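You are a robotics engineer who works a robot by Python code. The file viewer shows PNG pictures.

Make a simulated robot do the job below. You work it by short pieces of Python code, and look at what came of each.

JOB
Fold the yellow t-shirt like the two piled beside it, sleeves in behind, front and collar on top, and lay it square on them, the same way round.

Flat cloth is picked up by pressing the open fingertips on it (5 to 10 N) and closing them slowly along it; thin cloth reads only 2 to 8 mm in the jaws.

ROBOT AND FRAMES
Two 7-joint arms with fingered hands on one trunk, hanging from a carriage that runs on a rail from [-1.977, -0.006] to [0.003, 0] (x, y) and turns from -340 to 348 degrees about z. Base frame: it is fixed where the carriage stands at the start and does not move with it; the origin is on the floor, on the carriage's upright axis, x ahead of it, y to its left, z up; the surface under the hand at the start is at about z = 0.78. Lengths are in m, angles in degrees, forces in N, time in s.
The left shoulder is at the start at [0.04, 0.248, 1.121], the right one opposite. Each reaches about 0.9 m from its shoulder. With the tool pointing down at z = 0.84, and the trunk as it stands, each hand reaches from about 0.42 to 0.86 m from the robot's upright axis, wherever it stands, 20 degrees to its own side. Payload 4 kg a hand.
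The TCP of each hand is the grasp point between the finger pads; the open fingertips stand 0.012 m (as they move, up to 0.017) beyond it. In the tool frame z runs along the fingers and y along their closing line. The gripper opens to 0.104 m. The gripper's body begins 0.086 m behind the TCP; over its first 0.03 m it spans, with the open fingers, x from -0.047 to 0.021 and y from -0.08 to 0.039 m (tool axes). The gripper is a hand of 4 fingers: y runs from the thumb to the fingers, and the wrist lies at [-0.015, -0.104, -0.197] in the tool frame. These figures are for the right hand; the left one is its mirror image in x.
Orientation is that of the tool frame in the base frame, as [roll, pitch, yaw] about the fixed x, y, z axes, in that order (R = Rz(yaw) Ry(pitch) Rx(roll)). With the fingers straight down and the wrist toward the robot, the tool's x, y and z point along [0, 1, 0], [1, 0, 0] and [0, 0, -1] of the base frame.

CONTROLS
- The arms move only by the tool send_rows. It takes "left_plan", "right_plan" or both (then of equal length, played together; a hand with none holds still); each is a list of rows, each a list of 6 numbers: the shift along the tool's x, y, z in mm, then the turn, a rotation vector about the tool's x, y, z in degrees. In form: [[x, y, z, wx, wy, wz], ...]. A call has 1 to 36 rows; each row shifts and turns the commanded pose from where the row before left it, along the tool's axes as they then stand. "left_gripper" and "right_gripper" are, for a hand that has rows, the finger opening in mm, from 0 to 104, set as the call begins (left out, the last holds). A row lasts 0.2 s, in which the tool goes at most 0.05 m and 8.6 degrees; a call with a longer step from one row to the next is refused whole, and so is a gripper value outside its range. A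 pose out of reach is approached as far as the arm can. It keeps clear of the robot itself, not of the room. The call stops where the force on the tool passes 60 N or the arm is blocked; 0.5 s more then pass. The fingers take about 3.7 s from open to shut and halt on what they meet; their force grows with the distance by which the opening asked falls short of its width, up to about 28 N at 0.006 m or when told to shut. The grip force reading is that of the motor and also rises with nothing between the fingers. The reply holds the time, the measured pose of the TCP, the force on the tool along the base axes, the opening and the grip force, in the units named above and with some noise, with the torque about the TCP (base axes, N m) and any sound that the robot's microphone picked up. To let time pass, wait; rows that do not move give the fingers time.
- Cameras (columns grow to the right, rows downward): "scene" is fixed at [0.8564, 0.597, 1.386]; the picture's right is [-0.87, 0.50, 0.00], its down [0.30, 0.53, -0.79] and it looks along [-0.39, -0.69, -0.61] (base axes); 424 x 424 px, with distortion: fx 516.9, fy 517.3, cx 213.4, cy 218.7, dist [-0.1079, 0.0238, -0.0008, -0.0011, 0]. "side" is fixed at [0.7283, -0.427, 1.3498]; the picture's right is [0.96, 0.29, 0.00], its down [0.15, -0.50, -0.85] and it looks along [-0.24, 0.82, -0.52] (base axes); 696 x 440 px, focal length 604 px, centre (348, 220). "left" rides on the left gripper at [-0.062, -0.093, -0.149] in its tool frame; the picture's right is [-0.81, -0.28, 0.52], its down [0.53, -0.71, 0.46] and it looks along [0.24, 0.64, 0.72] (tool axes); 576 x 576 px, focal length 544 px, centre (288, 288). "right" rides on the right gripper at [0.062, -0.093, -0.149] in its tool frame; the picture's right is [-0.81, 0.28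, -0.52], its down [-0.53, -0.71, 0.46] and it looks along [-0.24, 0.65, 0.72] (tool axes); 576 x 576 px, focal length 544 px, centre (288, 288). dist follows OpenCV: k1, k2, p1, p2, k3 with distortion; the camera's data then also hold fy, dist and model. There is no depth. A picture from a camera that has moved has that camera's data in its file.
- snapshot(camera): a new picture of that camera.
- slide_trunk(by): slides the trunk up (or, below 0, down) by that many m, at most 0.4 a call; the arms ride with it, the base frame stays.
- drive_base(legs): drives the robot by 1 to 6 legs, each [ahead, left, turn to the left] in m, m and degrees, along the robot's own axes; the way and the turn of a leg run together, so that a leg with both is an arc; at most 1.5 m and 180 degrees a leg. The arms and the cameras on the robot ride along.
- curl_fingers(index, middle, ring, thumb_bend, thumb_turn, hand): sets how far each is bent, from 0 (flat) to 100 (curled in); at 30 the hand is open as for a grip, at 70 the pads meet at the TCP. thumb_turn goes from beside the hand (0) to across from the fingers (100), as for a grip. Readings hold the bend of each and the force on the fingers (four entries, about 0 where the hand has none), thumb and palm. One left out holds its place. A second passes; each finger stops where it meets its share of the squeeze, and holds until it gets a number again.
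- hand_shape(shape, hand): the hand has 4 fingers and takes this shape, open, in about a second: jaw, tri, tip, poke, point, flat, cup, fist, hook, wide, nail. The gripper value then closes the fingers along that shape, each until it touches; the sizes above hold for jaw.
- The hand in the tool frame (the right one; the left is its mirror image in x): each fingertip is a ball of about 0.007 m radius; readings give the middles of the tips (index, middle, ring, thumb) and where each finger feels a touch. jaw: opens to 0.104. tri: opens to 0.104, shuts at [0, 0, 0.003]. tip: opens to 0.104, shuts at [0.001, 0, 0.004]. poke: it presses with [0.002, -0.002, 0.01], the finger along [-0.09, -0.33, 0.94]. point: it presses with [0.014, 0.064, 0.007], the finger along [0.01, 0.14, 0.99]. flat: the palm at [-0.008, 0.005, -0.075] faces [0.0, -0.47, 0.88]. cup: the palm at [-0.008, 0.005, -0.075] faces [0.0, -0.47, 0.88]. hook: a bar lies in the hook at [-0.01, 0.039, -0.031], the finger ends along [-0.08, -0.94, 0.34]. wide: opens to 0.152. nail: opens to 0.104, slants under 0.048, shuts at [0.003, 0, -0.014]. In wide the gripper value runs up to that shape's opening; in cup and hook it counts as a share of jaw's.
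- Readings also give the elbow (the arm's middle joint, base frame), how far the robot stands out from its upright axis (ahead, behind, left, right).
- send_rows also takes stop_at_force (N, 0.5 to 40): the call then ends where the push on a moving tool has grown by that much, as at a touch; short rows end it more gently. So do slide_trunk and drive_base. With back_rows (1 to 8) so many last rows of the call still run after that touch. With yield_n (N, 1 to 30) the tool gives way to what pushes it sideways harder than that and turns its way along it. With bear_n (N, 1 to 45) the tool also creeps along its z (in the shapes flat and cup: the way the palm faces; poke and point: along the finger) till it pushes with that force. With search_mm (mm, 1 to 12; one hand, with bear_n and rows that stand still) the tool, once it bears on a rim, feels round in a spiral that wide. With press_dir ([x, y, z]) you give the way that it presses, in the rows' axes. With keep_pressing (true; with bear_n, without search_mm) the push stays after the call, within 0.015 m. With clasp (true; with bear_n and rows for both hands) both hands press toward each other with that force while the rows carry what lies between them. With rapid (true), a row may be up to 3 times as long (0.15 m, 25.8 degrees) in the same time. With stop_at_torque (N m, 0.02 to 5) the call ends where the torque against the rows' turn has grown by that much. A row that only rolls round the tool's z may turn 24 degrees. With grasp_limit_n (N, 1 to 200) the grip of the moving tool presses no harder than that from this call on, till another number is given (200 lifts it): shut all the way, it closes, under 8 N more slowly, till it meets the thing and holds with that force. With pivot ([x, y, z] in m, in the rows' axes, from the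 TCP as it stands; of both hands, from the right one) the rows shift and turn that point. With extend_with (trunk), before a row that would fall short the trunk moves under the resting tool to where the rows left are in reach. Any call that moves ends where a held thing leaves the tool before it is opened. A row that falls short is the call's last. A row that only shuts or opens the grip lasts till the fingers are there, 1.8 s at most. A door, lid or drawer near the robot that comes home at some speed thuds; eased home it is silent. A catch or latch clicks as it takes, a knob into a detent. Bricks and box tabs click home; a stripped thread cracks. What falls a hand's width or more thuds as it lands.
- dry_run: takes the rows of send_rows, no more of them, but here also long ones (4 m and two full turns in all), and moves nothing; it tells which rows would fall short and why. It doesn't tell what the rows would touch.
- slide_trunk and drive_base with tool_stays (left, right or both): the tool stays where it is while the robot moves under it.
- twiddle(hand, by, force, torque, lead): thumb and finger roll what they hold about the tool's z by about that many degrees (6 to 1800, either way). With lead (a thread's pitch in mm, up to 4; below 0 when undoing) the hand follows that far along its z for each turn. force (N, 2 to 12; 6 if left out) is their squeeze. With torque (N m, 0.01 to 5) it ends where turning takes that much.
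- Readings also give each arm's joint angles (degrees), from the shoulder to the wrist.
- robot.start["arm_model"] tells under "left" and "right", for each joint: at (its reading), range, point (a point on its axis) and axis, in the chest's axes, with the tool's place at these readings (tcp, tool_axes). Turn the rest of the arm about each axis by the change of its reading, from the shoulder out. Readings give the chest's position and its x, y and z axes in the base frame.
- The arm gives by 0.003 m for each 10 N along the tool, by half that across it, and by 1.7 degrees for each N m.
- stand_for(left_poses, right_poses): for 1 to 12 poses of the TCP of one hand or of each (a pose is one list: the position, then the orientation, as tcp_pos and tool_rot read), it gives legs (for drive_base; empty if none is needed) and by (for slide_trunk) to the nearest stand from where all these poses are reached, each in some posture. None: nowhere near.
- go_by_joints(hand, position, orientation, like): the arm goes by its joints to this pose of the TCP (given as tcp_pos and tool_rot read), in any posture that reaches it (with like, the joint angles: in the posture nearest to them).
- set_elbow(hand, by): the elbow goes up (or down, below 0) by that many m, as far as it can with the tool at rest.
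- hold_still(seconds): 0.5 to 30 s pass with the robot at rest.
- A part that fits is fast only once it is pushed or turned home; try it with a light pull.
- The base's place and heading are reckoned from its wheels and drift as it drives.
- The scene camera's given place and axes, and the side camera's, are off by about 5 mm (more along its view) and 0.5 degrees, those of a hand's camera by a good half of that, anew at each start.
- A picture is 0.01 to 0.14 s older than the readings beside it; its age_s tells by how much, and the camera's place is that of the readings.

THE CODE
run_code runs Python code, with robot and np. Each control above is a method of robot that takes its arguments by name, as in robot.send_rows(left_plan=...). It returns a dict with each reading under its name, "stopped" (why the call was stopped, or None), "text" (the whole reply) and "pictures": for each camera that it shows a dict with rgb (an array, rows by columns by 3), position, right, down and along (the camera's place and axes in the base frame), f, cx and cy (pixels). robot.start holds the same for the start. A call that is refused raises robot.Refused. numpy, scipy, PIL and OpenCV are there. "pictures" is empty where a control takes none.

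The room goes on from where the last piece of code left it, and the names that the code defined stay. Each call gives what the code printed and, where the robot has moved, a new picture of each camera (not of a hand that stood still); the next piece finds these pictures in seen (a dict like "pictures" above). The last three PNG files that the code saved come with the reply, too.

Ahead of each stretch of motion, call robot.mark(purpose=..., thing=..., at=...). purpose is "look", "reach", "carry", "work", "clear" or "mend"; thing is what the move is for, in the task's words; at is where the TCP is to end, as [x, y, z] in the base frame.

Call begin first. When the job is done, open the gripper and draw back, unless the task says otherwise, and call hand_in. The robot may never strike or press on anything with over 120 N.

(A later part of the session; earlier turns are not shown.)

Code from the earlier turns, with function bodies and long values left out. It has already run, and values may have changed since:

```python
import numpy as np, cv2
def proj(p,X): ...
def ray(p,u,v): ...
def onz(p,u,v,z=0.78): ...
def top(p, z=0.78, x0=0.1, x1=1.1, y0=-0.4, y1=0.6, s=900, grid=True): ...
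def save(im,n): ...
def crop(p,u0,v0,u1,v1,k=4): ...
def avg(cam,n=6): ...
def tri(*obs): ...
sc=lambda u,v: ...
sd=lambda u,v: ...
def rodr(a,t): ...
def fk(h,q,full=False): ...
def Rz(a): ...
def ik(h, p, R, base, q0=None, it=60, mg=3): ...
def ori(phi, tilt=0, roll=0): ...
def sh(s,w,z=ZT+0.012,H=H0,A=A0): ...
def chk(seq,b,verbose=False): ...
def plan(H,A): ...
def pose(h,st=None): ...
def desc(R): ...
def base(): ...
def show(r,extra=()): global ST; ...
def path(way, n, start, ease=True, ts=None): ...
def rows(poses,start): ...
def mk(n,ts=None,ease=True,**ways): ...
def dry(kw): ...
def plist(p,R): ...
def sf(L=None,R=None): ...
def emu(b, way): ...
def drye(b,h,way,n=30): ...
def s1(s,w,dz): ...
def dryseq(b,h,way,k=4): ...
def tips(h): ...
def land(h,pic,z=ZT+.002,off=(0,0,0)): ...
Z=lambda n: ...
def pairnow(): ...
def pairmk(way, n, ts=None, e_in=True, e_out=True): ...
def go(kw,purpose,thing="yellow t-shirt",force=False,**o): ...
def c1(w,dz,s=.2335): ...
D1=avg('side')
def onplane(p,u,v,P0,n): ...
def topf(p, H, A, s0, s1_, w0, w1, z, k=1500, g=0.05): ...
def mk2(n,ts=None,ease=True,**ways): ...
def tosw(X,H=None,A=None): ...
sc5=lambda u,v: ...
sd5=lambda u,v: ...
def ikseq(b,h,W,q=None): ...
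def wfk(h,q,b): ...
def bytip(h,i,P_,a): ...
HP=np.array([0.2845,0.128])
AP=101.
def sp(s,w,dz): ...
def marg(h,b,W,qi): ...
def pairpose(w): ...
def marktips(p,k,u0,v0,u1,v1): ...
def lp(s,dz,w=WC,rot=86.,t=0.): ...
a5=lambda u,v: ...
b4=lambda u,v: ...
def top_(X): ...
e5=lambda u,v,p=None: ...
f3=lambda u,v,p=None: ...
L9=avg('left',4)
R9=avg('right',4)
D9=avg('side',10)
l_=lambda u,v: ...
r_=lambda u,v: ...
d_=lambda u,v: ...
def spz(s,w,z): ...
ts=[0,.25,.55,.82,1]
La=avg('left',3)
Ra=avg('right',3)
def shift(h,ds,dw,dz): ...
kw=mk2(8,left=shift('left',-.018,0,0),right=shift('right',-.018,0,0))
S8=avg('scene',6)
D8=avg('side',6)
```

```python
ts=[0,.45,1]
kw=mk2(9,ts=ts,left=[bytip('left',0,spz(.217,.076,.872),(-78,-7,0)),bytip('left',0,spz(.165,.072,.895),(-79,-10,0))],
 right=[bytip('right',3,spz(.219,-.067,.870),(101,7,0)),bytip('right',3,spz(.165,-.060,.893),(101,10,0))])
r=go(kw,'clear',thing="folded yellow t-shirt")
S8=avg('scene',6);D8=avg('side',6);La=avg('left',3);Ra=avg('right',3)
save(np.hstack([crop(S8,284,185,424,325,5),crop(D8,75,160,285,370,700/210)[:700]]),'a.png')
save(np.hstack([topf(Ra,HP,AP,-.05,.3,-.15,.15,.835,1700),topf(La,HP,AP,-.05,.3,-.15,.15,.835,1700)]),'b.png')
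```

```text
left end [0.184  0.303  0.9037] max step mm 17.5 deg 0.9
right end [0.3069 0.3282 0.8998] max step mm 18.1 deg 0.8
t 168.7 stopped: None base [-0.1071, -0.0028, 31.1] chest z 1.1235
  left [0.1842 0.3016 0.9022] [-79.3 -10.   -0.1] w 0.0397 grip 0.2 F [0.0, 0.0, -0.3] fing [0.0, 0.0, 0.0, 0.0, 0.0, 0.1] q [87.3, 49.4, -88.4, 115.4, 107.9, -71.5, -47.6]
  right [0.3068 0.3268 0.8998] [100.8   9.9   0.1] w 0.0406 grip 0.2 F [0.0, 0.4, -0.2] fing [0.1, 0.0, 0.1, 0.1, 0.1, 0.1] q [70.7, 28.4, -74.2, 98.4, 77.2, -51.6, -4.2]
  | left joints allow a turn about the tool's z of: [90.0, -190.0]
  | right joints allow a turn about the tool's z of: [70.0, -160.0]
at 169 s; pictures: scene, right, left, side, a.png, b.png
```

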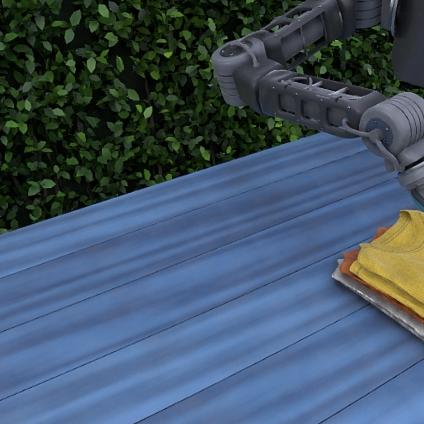

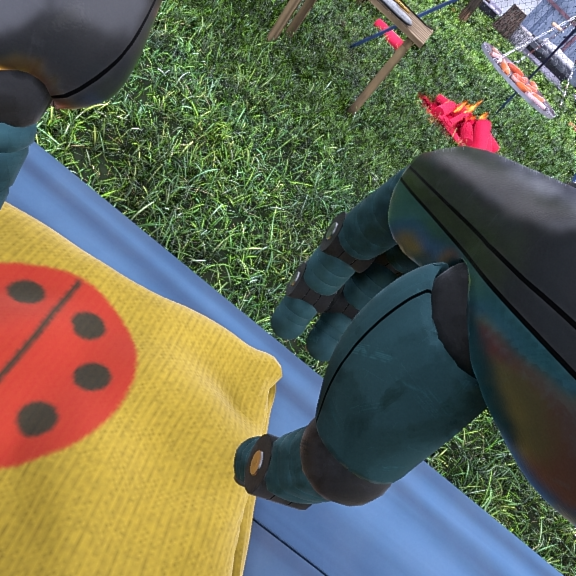

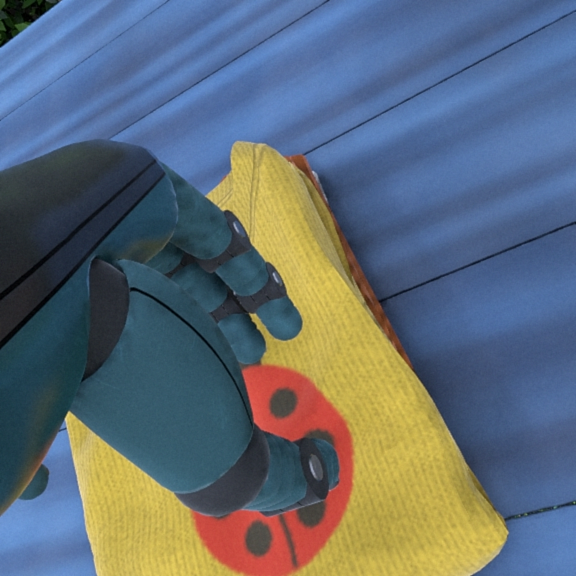

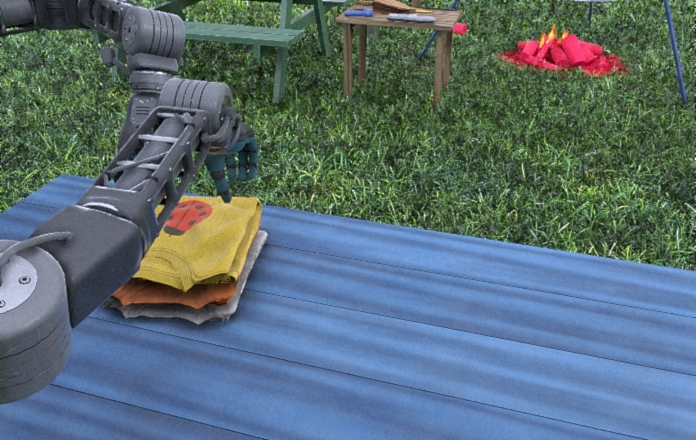

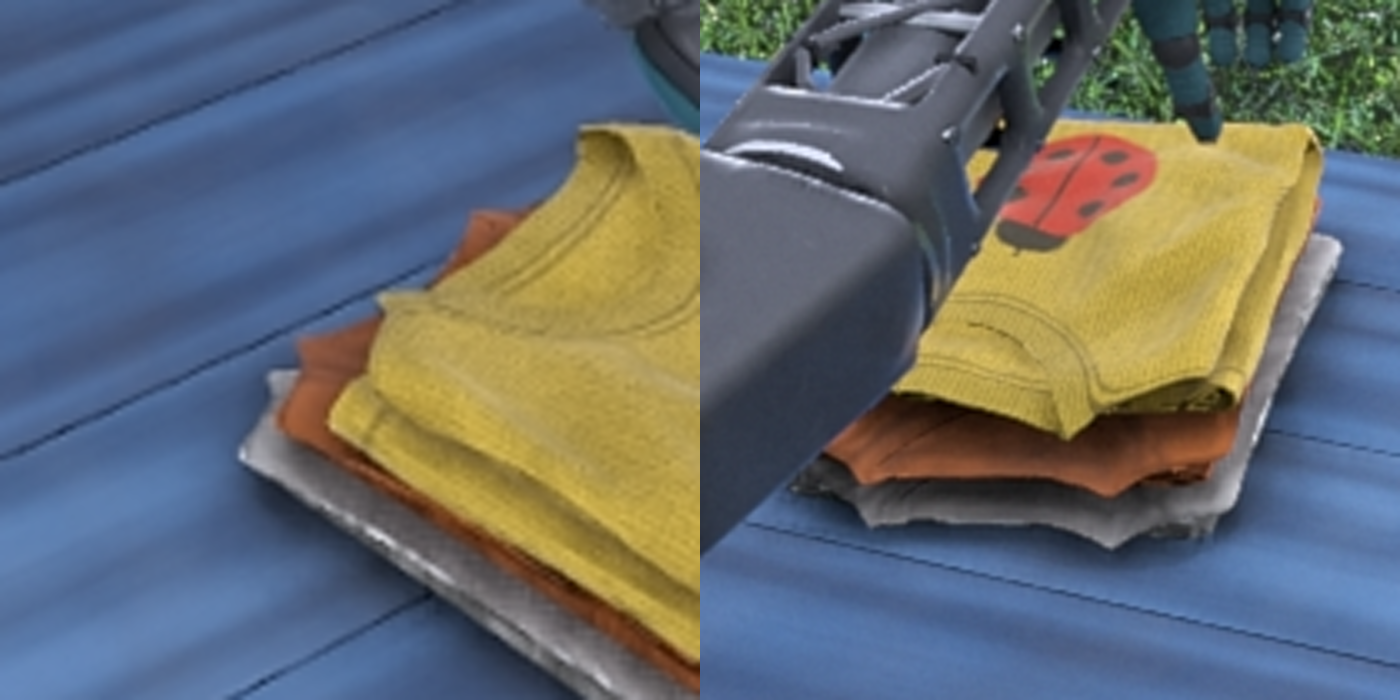

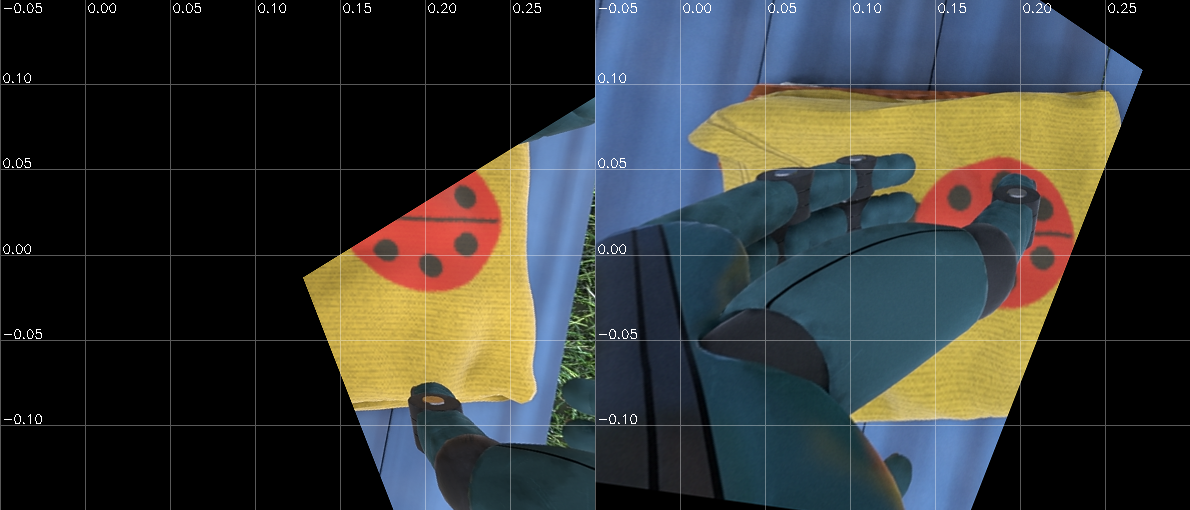

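```python
ts=[0,.6,1]
kw=mk2(12,ts=ts,left=[bytip('left',0,spz(.078,.077,.878),(-79,-12,4)),bytip('left',0,spz(.066,.078,.839),(-79,-12,5))],
 right=[bytip('right',3,spz(.08,-.066,.874),(101,12,0)),bytip('right',3,spz(.070,-.068,.837),(101,12,0))])
r=go(kw,'reach',thing="folded yellow t-shirt")
if r:
    r=show(robot.send_rows(left_plan=Z(4),right_plan=Z(4),bear_n=2.2))
    print(top_(tips('left')),top_(tips('right')))
    kw=mk2(9,left=shift('left',-.023,0,0),right=shift('right',-.022,0,0))
    r=go(kw,'carry',thing="folded yellow t-shirt",bear_n=2.2)
    print(top_(tips('left')),top_(tips('right')))
S8=avg('scene',6);D8=avg('side',6)
save(np.hstack([crop(S8,284,185,424,325,5),crop(D8,75,160,285,370,700/210)[:700]]),'a.png')
```

```text
left end [0.1967 0.2042 0.8492] max step mm 18.1 deg 0.9
right end [0.3322 0.2358 0.846 ] max step mm 18.0 deg 0.5
t 171.4 stopped: None base [-0.1071, -0.0028, 31.1] chest z 1.1234
  left [0.1962 0.2045 0.8496] [-78.6 -12.2   4.9] w 0.0397 grip 0.0 F [-0.2, 0.2, 1.3] fing [0.0, 0.1, 0.0, 0.0, 0.0, 0.1] q [84.5, 37.2, -94.2, 120.1, 90.7, -61.7, -30.8]
  right [0.3329 0.2359 0.8459] [101.3  12.1   0.1] w 0.0406 grip 0.0 F [0.0, 0.2, 0.5] fing [0.1, 0.0, 0.0, 0.0, 0.0, 0.1] q [62.0, 44.9, -73.5, 108.1, 81.5, -44.2, -14.8]
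  | left joints allow a turn about the tool's z of: [120.0, -170.0]
  | right joints allow a turn about the tool's z of: [70.0, -170.0]
t 172.7 stopped: None base [-0.1071, -0.0028, 31.1] chest z 1.1234
  left [0.1965 0.2045 0.8488] [-78.6 -12.2   4.9] w 0.0412 grip 0.0 F [-0.2, 0.4, 1.2] fing [0.0, 0.0, 0.1, 0.0, 0.0, 0.0] q [84.4, 37.1, -94.2, 120.1, 90.6, -61.6, -30.7]
  right [0.333  0.2359 0.8432] [101.3  12.    0.1] w 0.0406 grip 0.1 F [-0.2, -0.4, 2.0] fing [0.1, 0.0, 0.1, 0.0, 0.1, 0.0] q [61.8, 44.8, -73.6, 108.0, 81.3, -44.1, -14.9]
  | left_mean force: [-0.26, 0.28, 1.46]
  | right_mean force: [-0.2, -0.01, 0.91]
  | left joints allow a turn about the tool's z of: [120.0, -170.0]
  | right joints allow a turn about the tool's z of: [70.0, -170.0]
[[0.0659 0.0769 0.8406]
 [0.0663 0.0609 0.8396]
 [0.0642 0.0444 0.8453]
 [0.1194 0.0716 0.8516]] [[ 0.1242 -0.0621  0.8457]
 [ 0.1237 -0.0791  0.8454]
 [ 0.1232 -0.0949  0.8473]
 [ 0.0699 -0.0689  0.8342]]
left end [0.2009 0.1819 0.8488] max step mm 3.3 deg 0.0
right end [0.3372 0.2143 0.8432] max step mm 3.1 deg 0.0
t 175.2 stopped: None base [-0.1071, -0.0028, 31.1] chest z 1.1233
  left [0.2009 0.184  0.8463] [-78.6 -12.2   4.9] w 0.0406 grip 0.1 F [-0.5, 1.5, 2.4] fing [0.1, 0.0, 0.0, 0.0, 0.0, 0.0] q [84.0, 33.6, -94.3, 119.3, 88.8, -61.3, -27.5]
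  right [0.3367 0.217  0.8411] [101.3  12.1   0.1] w 0.0406 grip 0.1 F [-0.5, 2.3, 3.1] fing [0.0, 0.1, 0.0, 0.0, 0.0, 0.0] q [60.6, 48.2, -72.9, 110.0, 82.9, -43.6, -16.8]
  | left joints allow a turn about the tool's z of: [120.0, -170.0]
  | right joints allow a turn about the tool's z of: [70.0, -170.0]
[[0.0452 0.0766 0.8355]
 [0.0454 0.0605 0.8371]
 [0.0432 0.044  0.8428]
 [0.0985 0.0712 0.8491]] [[ 0.105  -0.0621  0.8436]
 [ 0.1045 -0.0791  0.8434]
 [ 0.1039 -0.0949  0.8453]
 [ 0.0507 -0.0689  0.8321]]
at 175 s; pictures: scene, right, left, side, a.png
```

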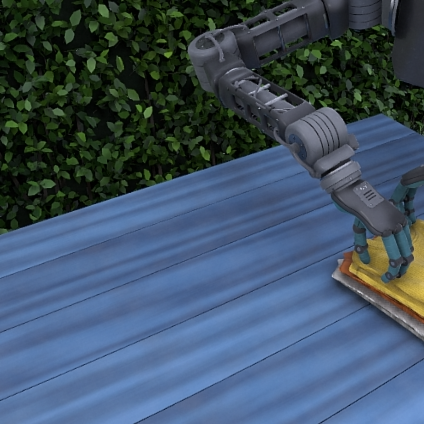

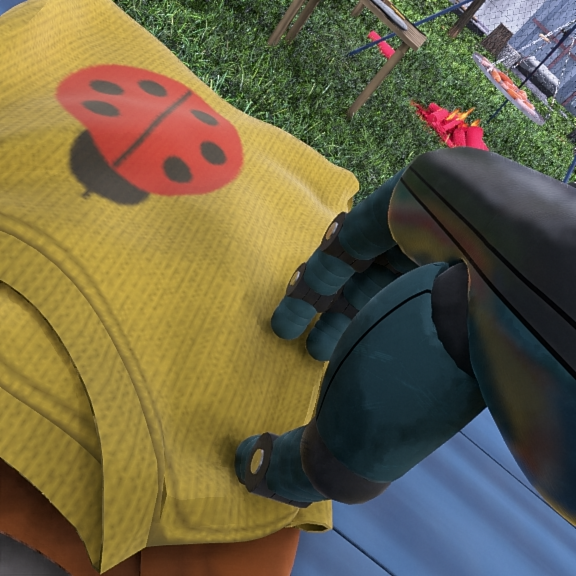

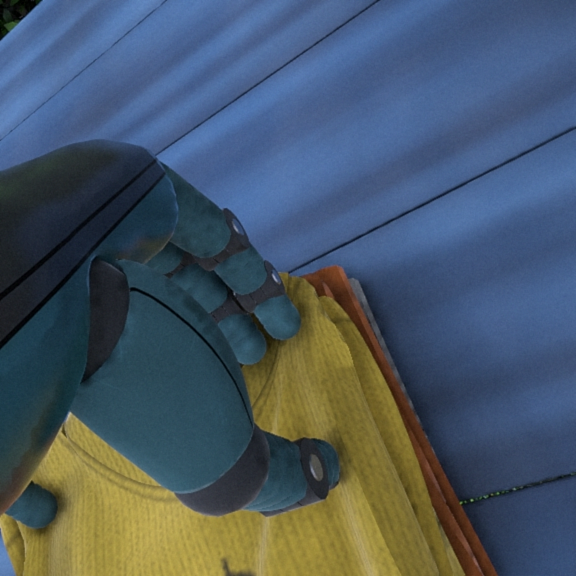

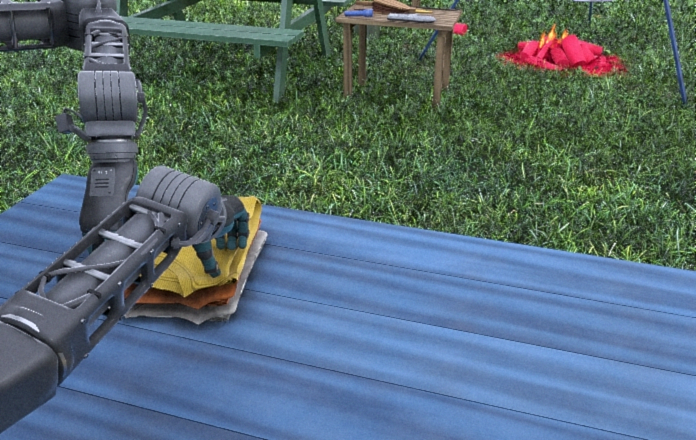

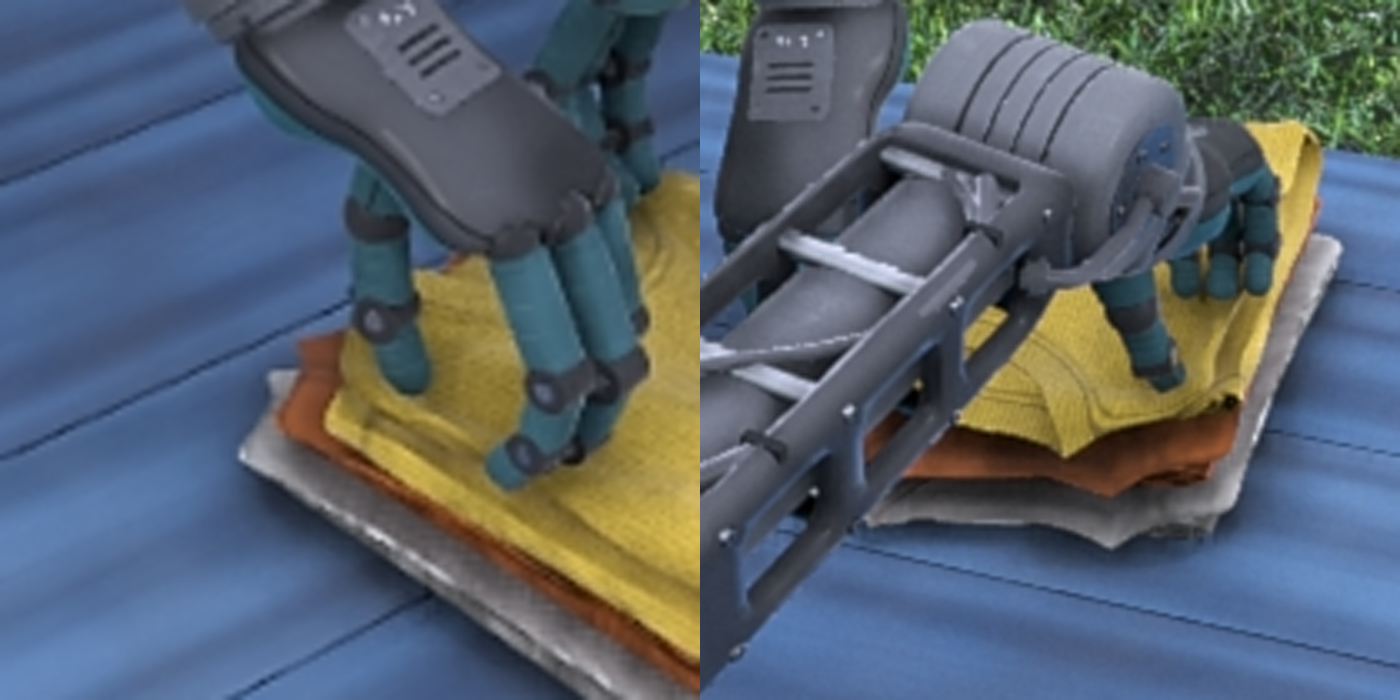

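```python
Ra=avg('right',3);La=avg('left',3)
X,e=tri((Ra,103,572),f3(1062,457));print('collar tip R',top_(X),e)
X,e=tri((Ra,331,528),e5(328,425),f3(1236,405));print('hem corner R',top_(X),e)
X,e=tri((Ra,356,180),f3(1312,132));print('fold corner R',top_(X),e)
X,e=tri((Ra,298,535),e5(277,420),f3(1222,470));print('orange corner',top_(X),e)
save(np.hstack([topf(Ra,HP,AP,-.05,.3,-.15,.15,.835,1700),topf(La,HP,AP,-.05,.3,-.15,.15,.828,1700)]),'b.png')
```

```text
collar tip R [[ 0.0099 -0.0386  0.8192]] [0.0029, 0.0029]
hem corner R [[ 0.0458 -0.1023  0.8257]] [0.0037, 0.0011, 0.0033]
fold corner R [[ 0.2626 -0.0861  0.8364]] [0.0026, 0.0026]
orange corner [[ 0.0323 -0.0985  0.8116]] [0.0164, 0.0075, 0.0118]
at 175 s; pictures: b.png
```

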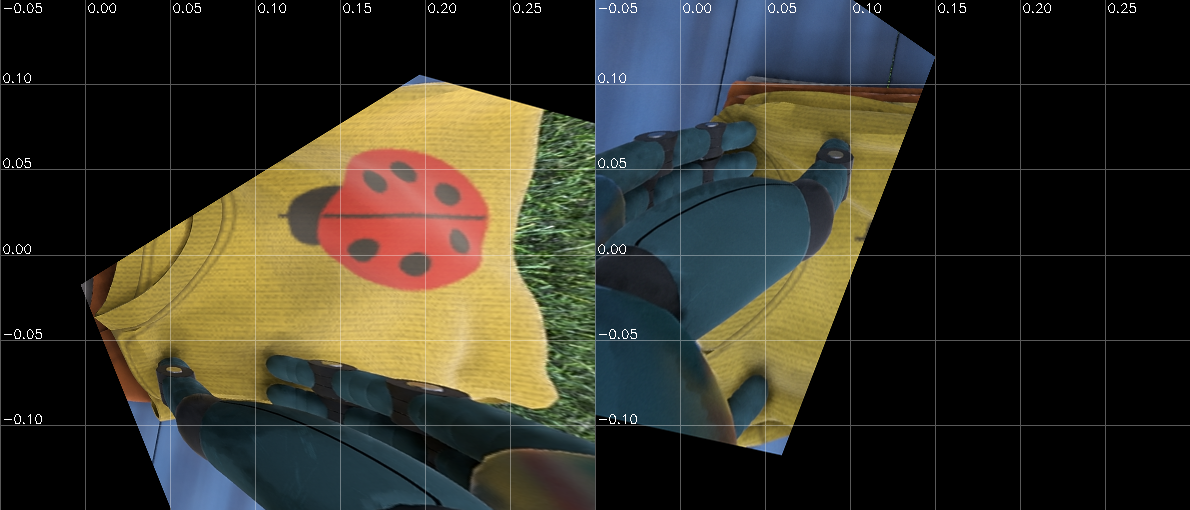

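```python
pL,_=pose('left');pR,_=pose('right')
ts=[0,.3,1]
kw=mk2(14,ts=ts,left=[(pL+[0,0,.07],(-78,-10,4)),(pL+[-.02,.05,.25],(-60,0,0))],right=[(pR+[0,0,.07],(100,10,0)),(pR+[.04,-.02,.27],(85,0,0))])
r=go(kw,'clear',thing="folded yellow t-shirt",left_gripper=104,right_gripper=104)
S9=avg('scene',8);D10=avg('side',8)
save(np.hstack([crop(S9,284,185,424,325,5),crop(D10,75,160,285,370,700/210)[:700]]),'a.png')
save(np.hstack([topf(D1,HP,AP,-.05,.3,-.15,.15,.807,1700),topf(D10,HP,AP,-.05,.3,-.15,.15,.835,1700)]),'b.png')
```

```text
left end [0.1809 0.234  1.0963] max step mm 24.0 deg 3.4
right end [0.3767 0.197  1.1111] max step mm 26.4 deg 2.8
t 178.6 stopped: None base [-0.1071, -0.0028, 31.1] chest z 1.1233
  left [0.1801 0.2334 1.0953] [-60.2   0.2   0.3] w 0.098 grip 0.0 F [0.1, -0.1, 0.0] fing [0.0, 0.0, 0.0, 0.0, 0.1, 0.0] q [99.4, 47.7, -71.8, 119.4, 118.2, -72.3, -15.6]
  right [0.3764 0.1952 1.1095] [84.8 -0.1  0.2] w 0.1011 grip 0.1 F [0.3, 0.4, -0.3] fing [0.1, 0.0, 0.0, 0.0, 0.0, 0.0] q [91.3, 41.2, -62.9, 102.6, 91.9, -80.5, 8.9]
  | left joints allow a turn about the tool's z of: [150.0, -210.0]
  | right joints allow a turn about the tool's z of: [180.0, -110.0]
at 181 s; pictures: scene, right, left, side, a.png, b.png
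```

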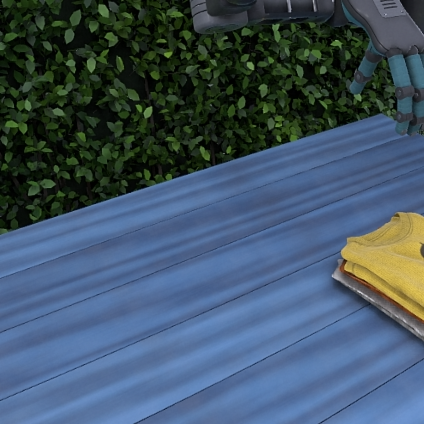

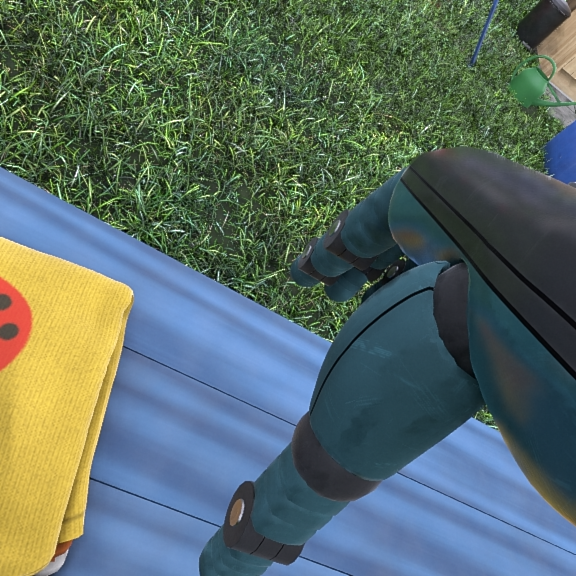

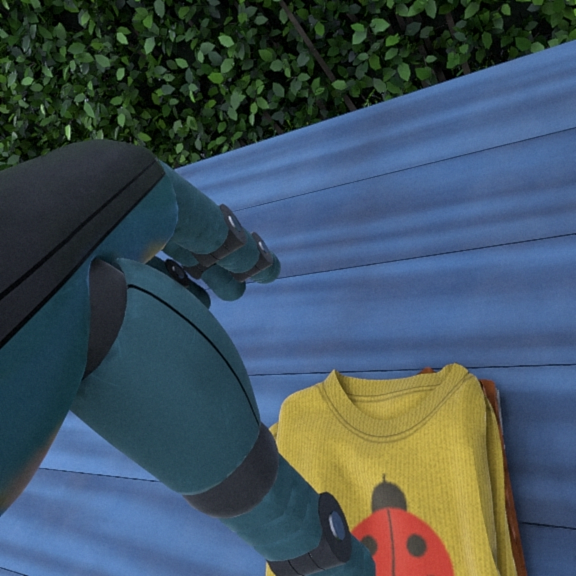

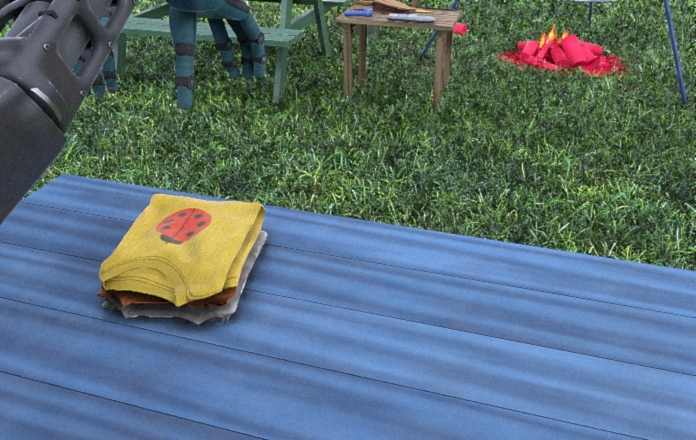

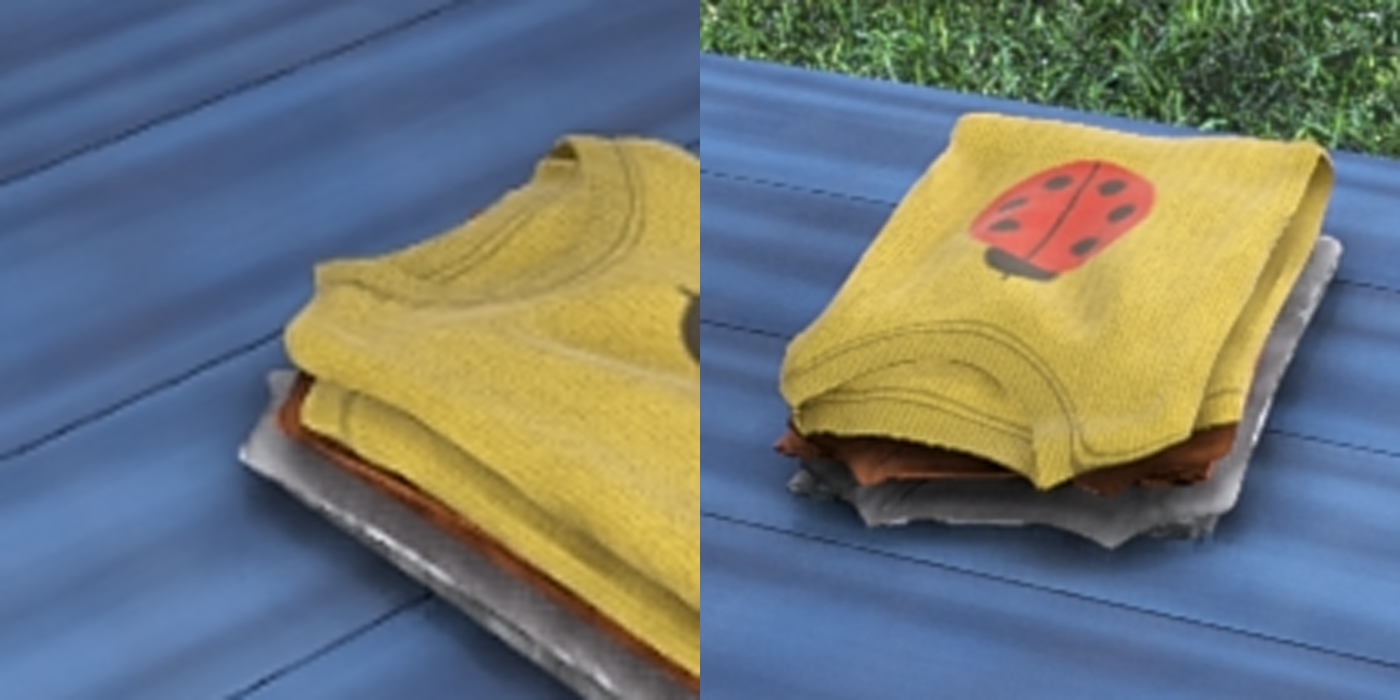

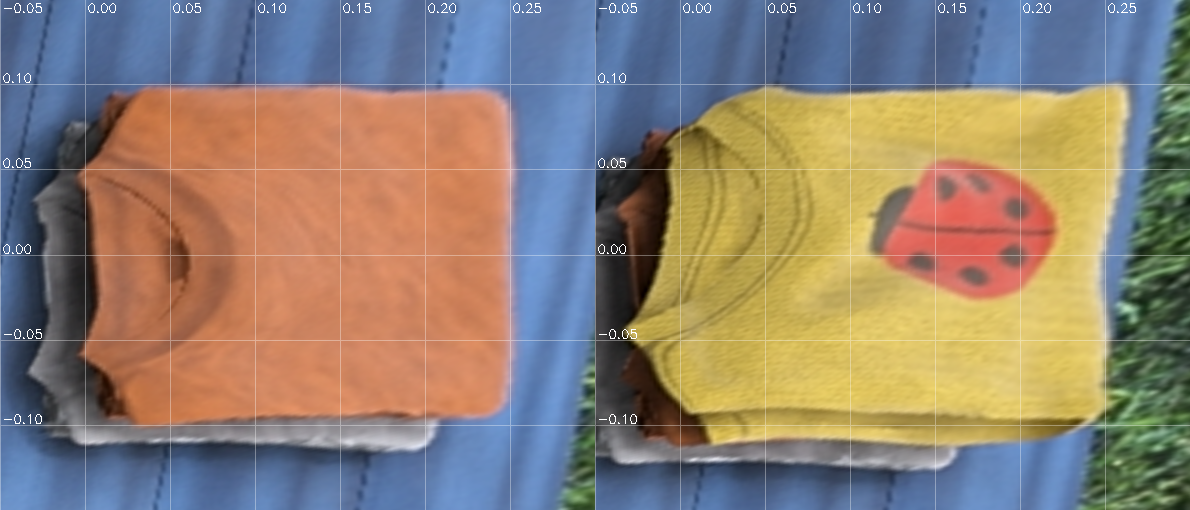

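```python
Lb=avg('left',3);Rb=avg('right',3)
for n,o in (('collar tip R',(e5(318,266,S9),f3(1045,488,D10))),('collar tip L',(e5(540,162,S9),f3(800,430,D10))),('hem corner R',(e5(303,420,S9),f3(1240,422,D10))),('shoulder R',(e5(287,345,S9),f3(1190,437,D10))),('antenna',(e5(683,290,S9),f3(1003,279,D10))),('fold corner R',((Rb,132,291),f3(1326,150,D10))),('neck front',((Lb,385,443),f3(965,322,D10))),('grey corner',(e5(240,457,S9),f3(1232,510,D10)))):
    X,e=tri(*o);print(n,top_(X),e)
print('fold corner L',top_(onz(*f3(965,115,D10),.84)))
save(np.hstack([topf(Rb,HP,AP,-.05,.3,-.15,.15,.83,1700),topf(Lb,HP,AP,-.05,.3,-.15,.15,.83,1700)]),'b.png')
```

```text
collar tip R [[-0.011  -0.0349  0.8181]] [0.0014, 0.0014]
collar tip L [[0.0081 0.075  0.822 ]] [0.002, 0.002]
hem corner R [[ 0.0358 -0.1046  0.8216]] [0.0017, 0.0017]
shoulder R [[ 0.0147 -0.0889  0.8296]] [0.0025, 0.0025]
antenna [[0.0949 0.0162 0.8471]] [0.0007, 0.0007]
fold corner R [[ 0.2341 -0.0996  0.8391]] [0.0012, 0.0012]
neck front [[0.0657 0.0187 0.8449]] [0.0038, 0.0038]
grey corner [[ 0.0152 -0.1035  0.79  ]] [0.0014, 0.0014]
fold corner L [[0.2516 0.0943 0.84  ]]
at 183 s; pictures: b.png
```

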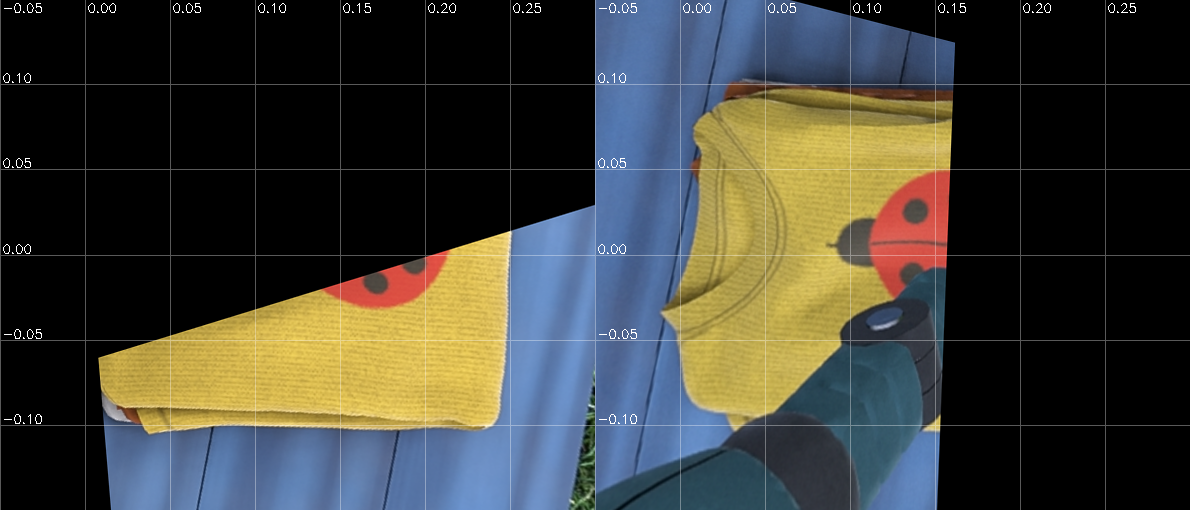

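Request:
hand_in()

```text
Handed in.
```

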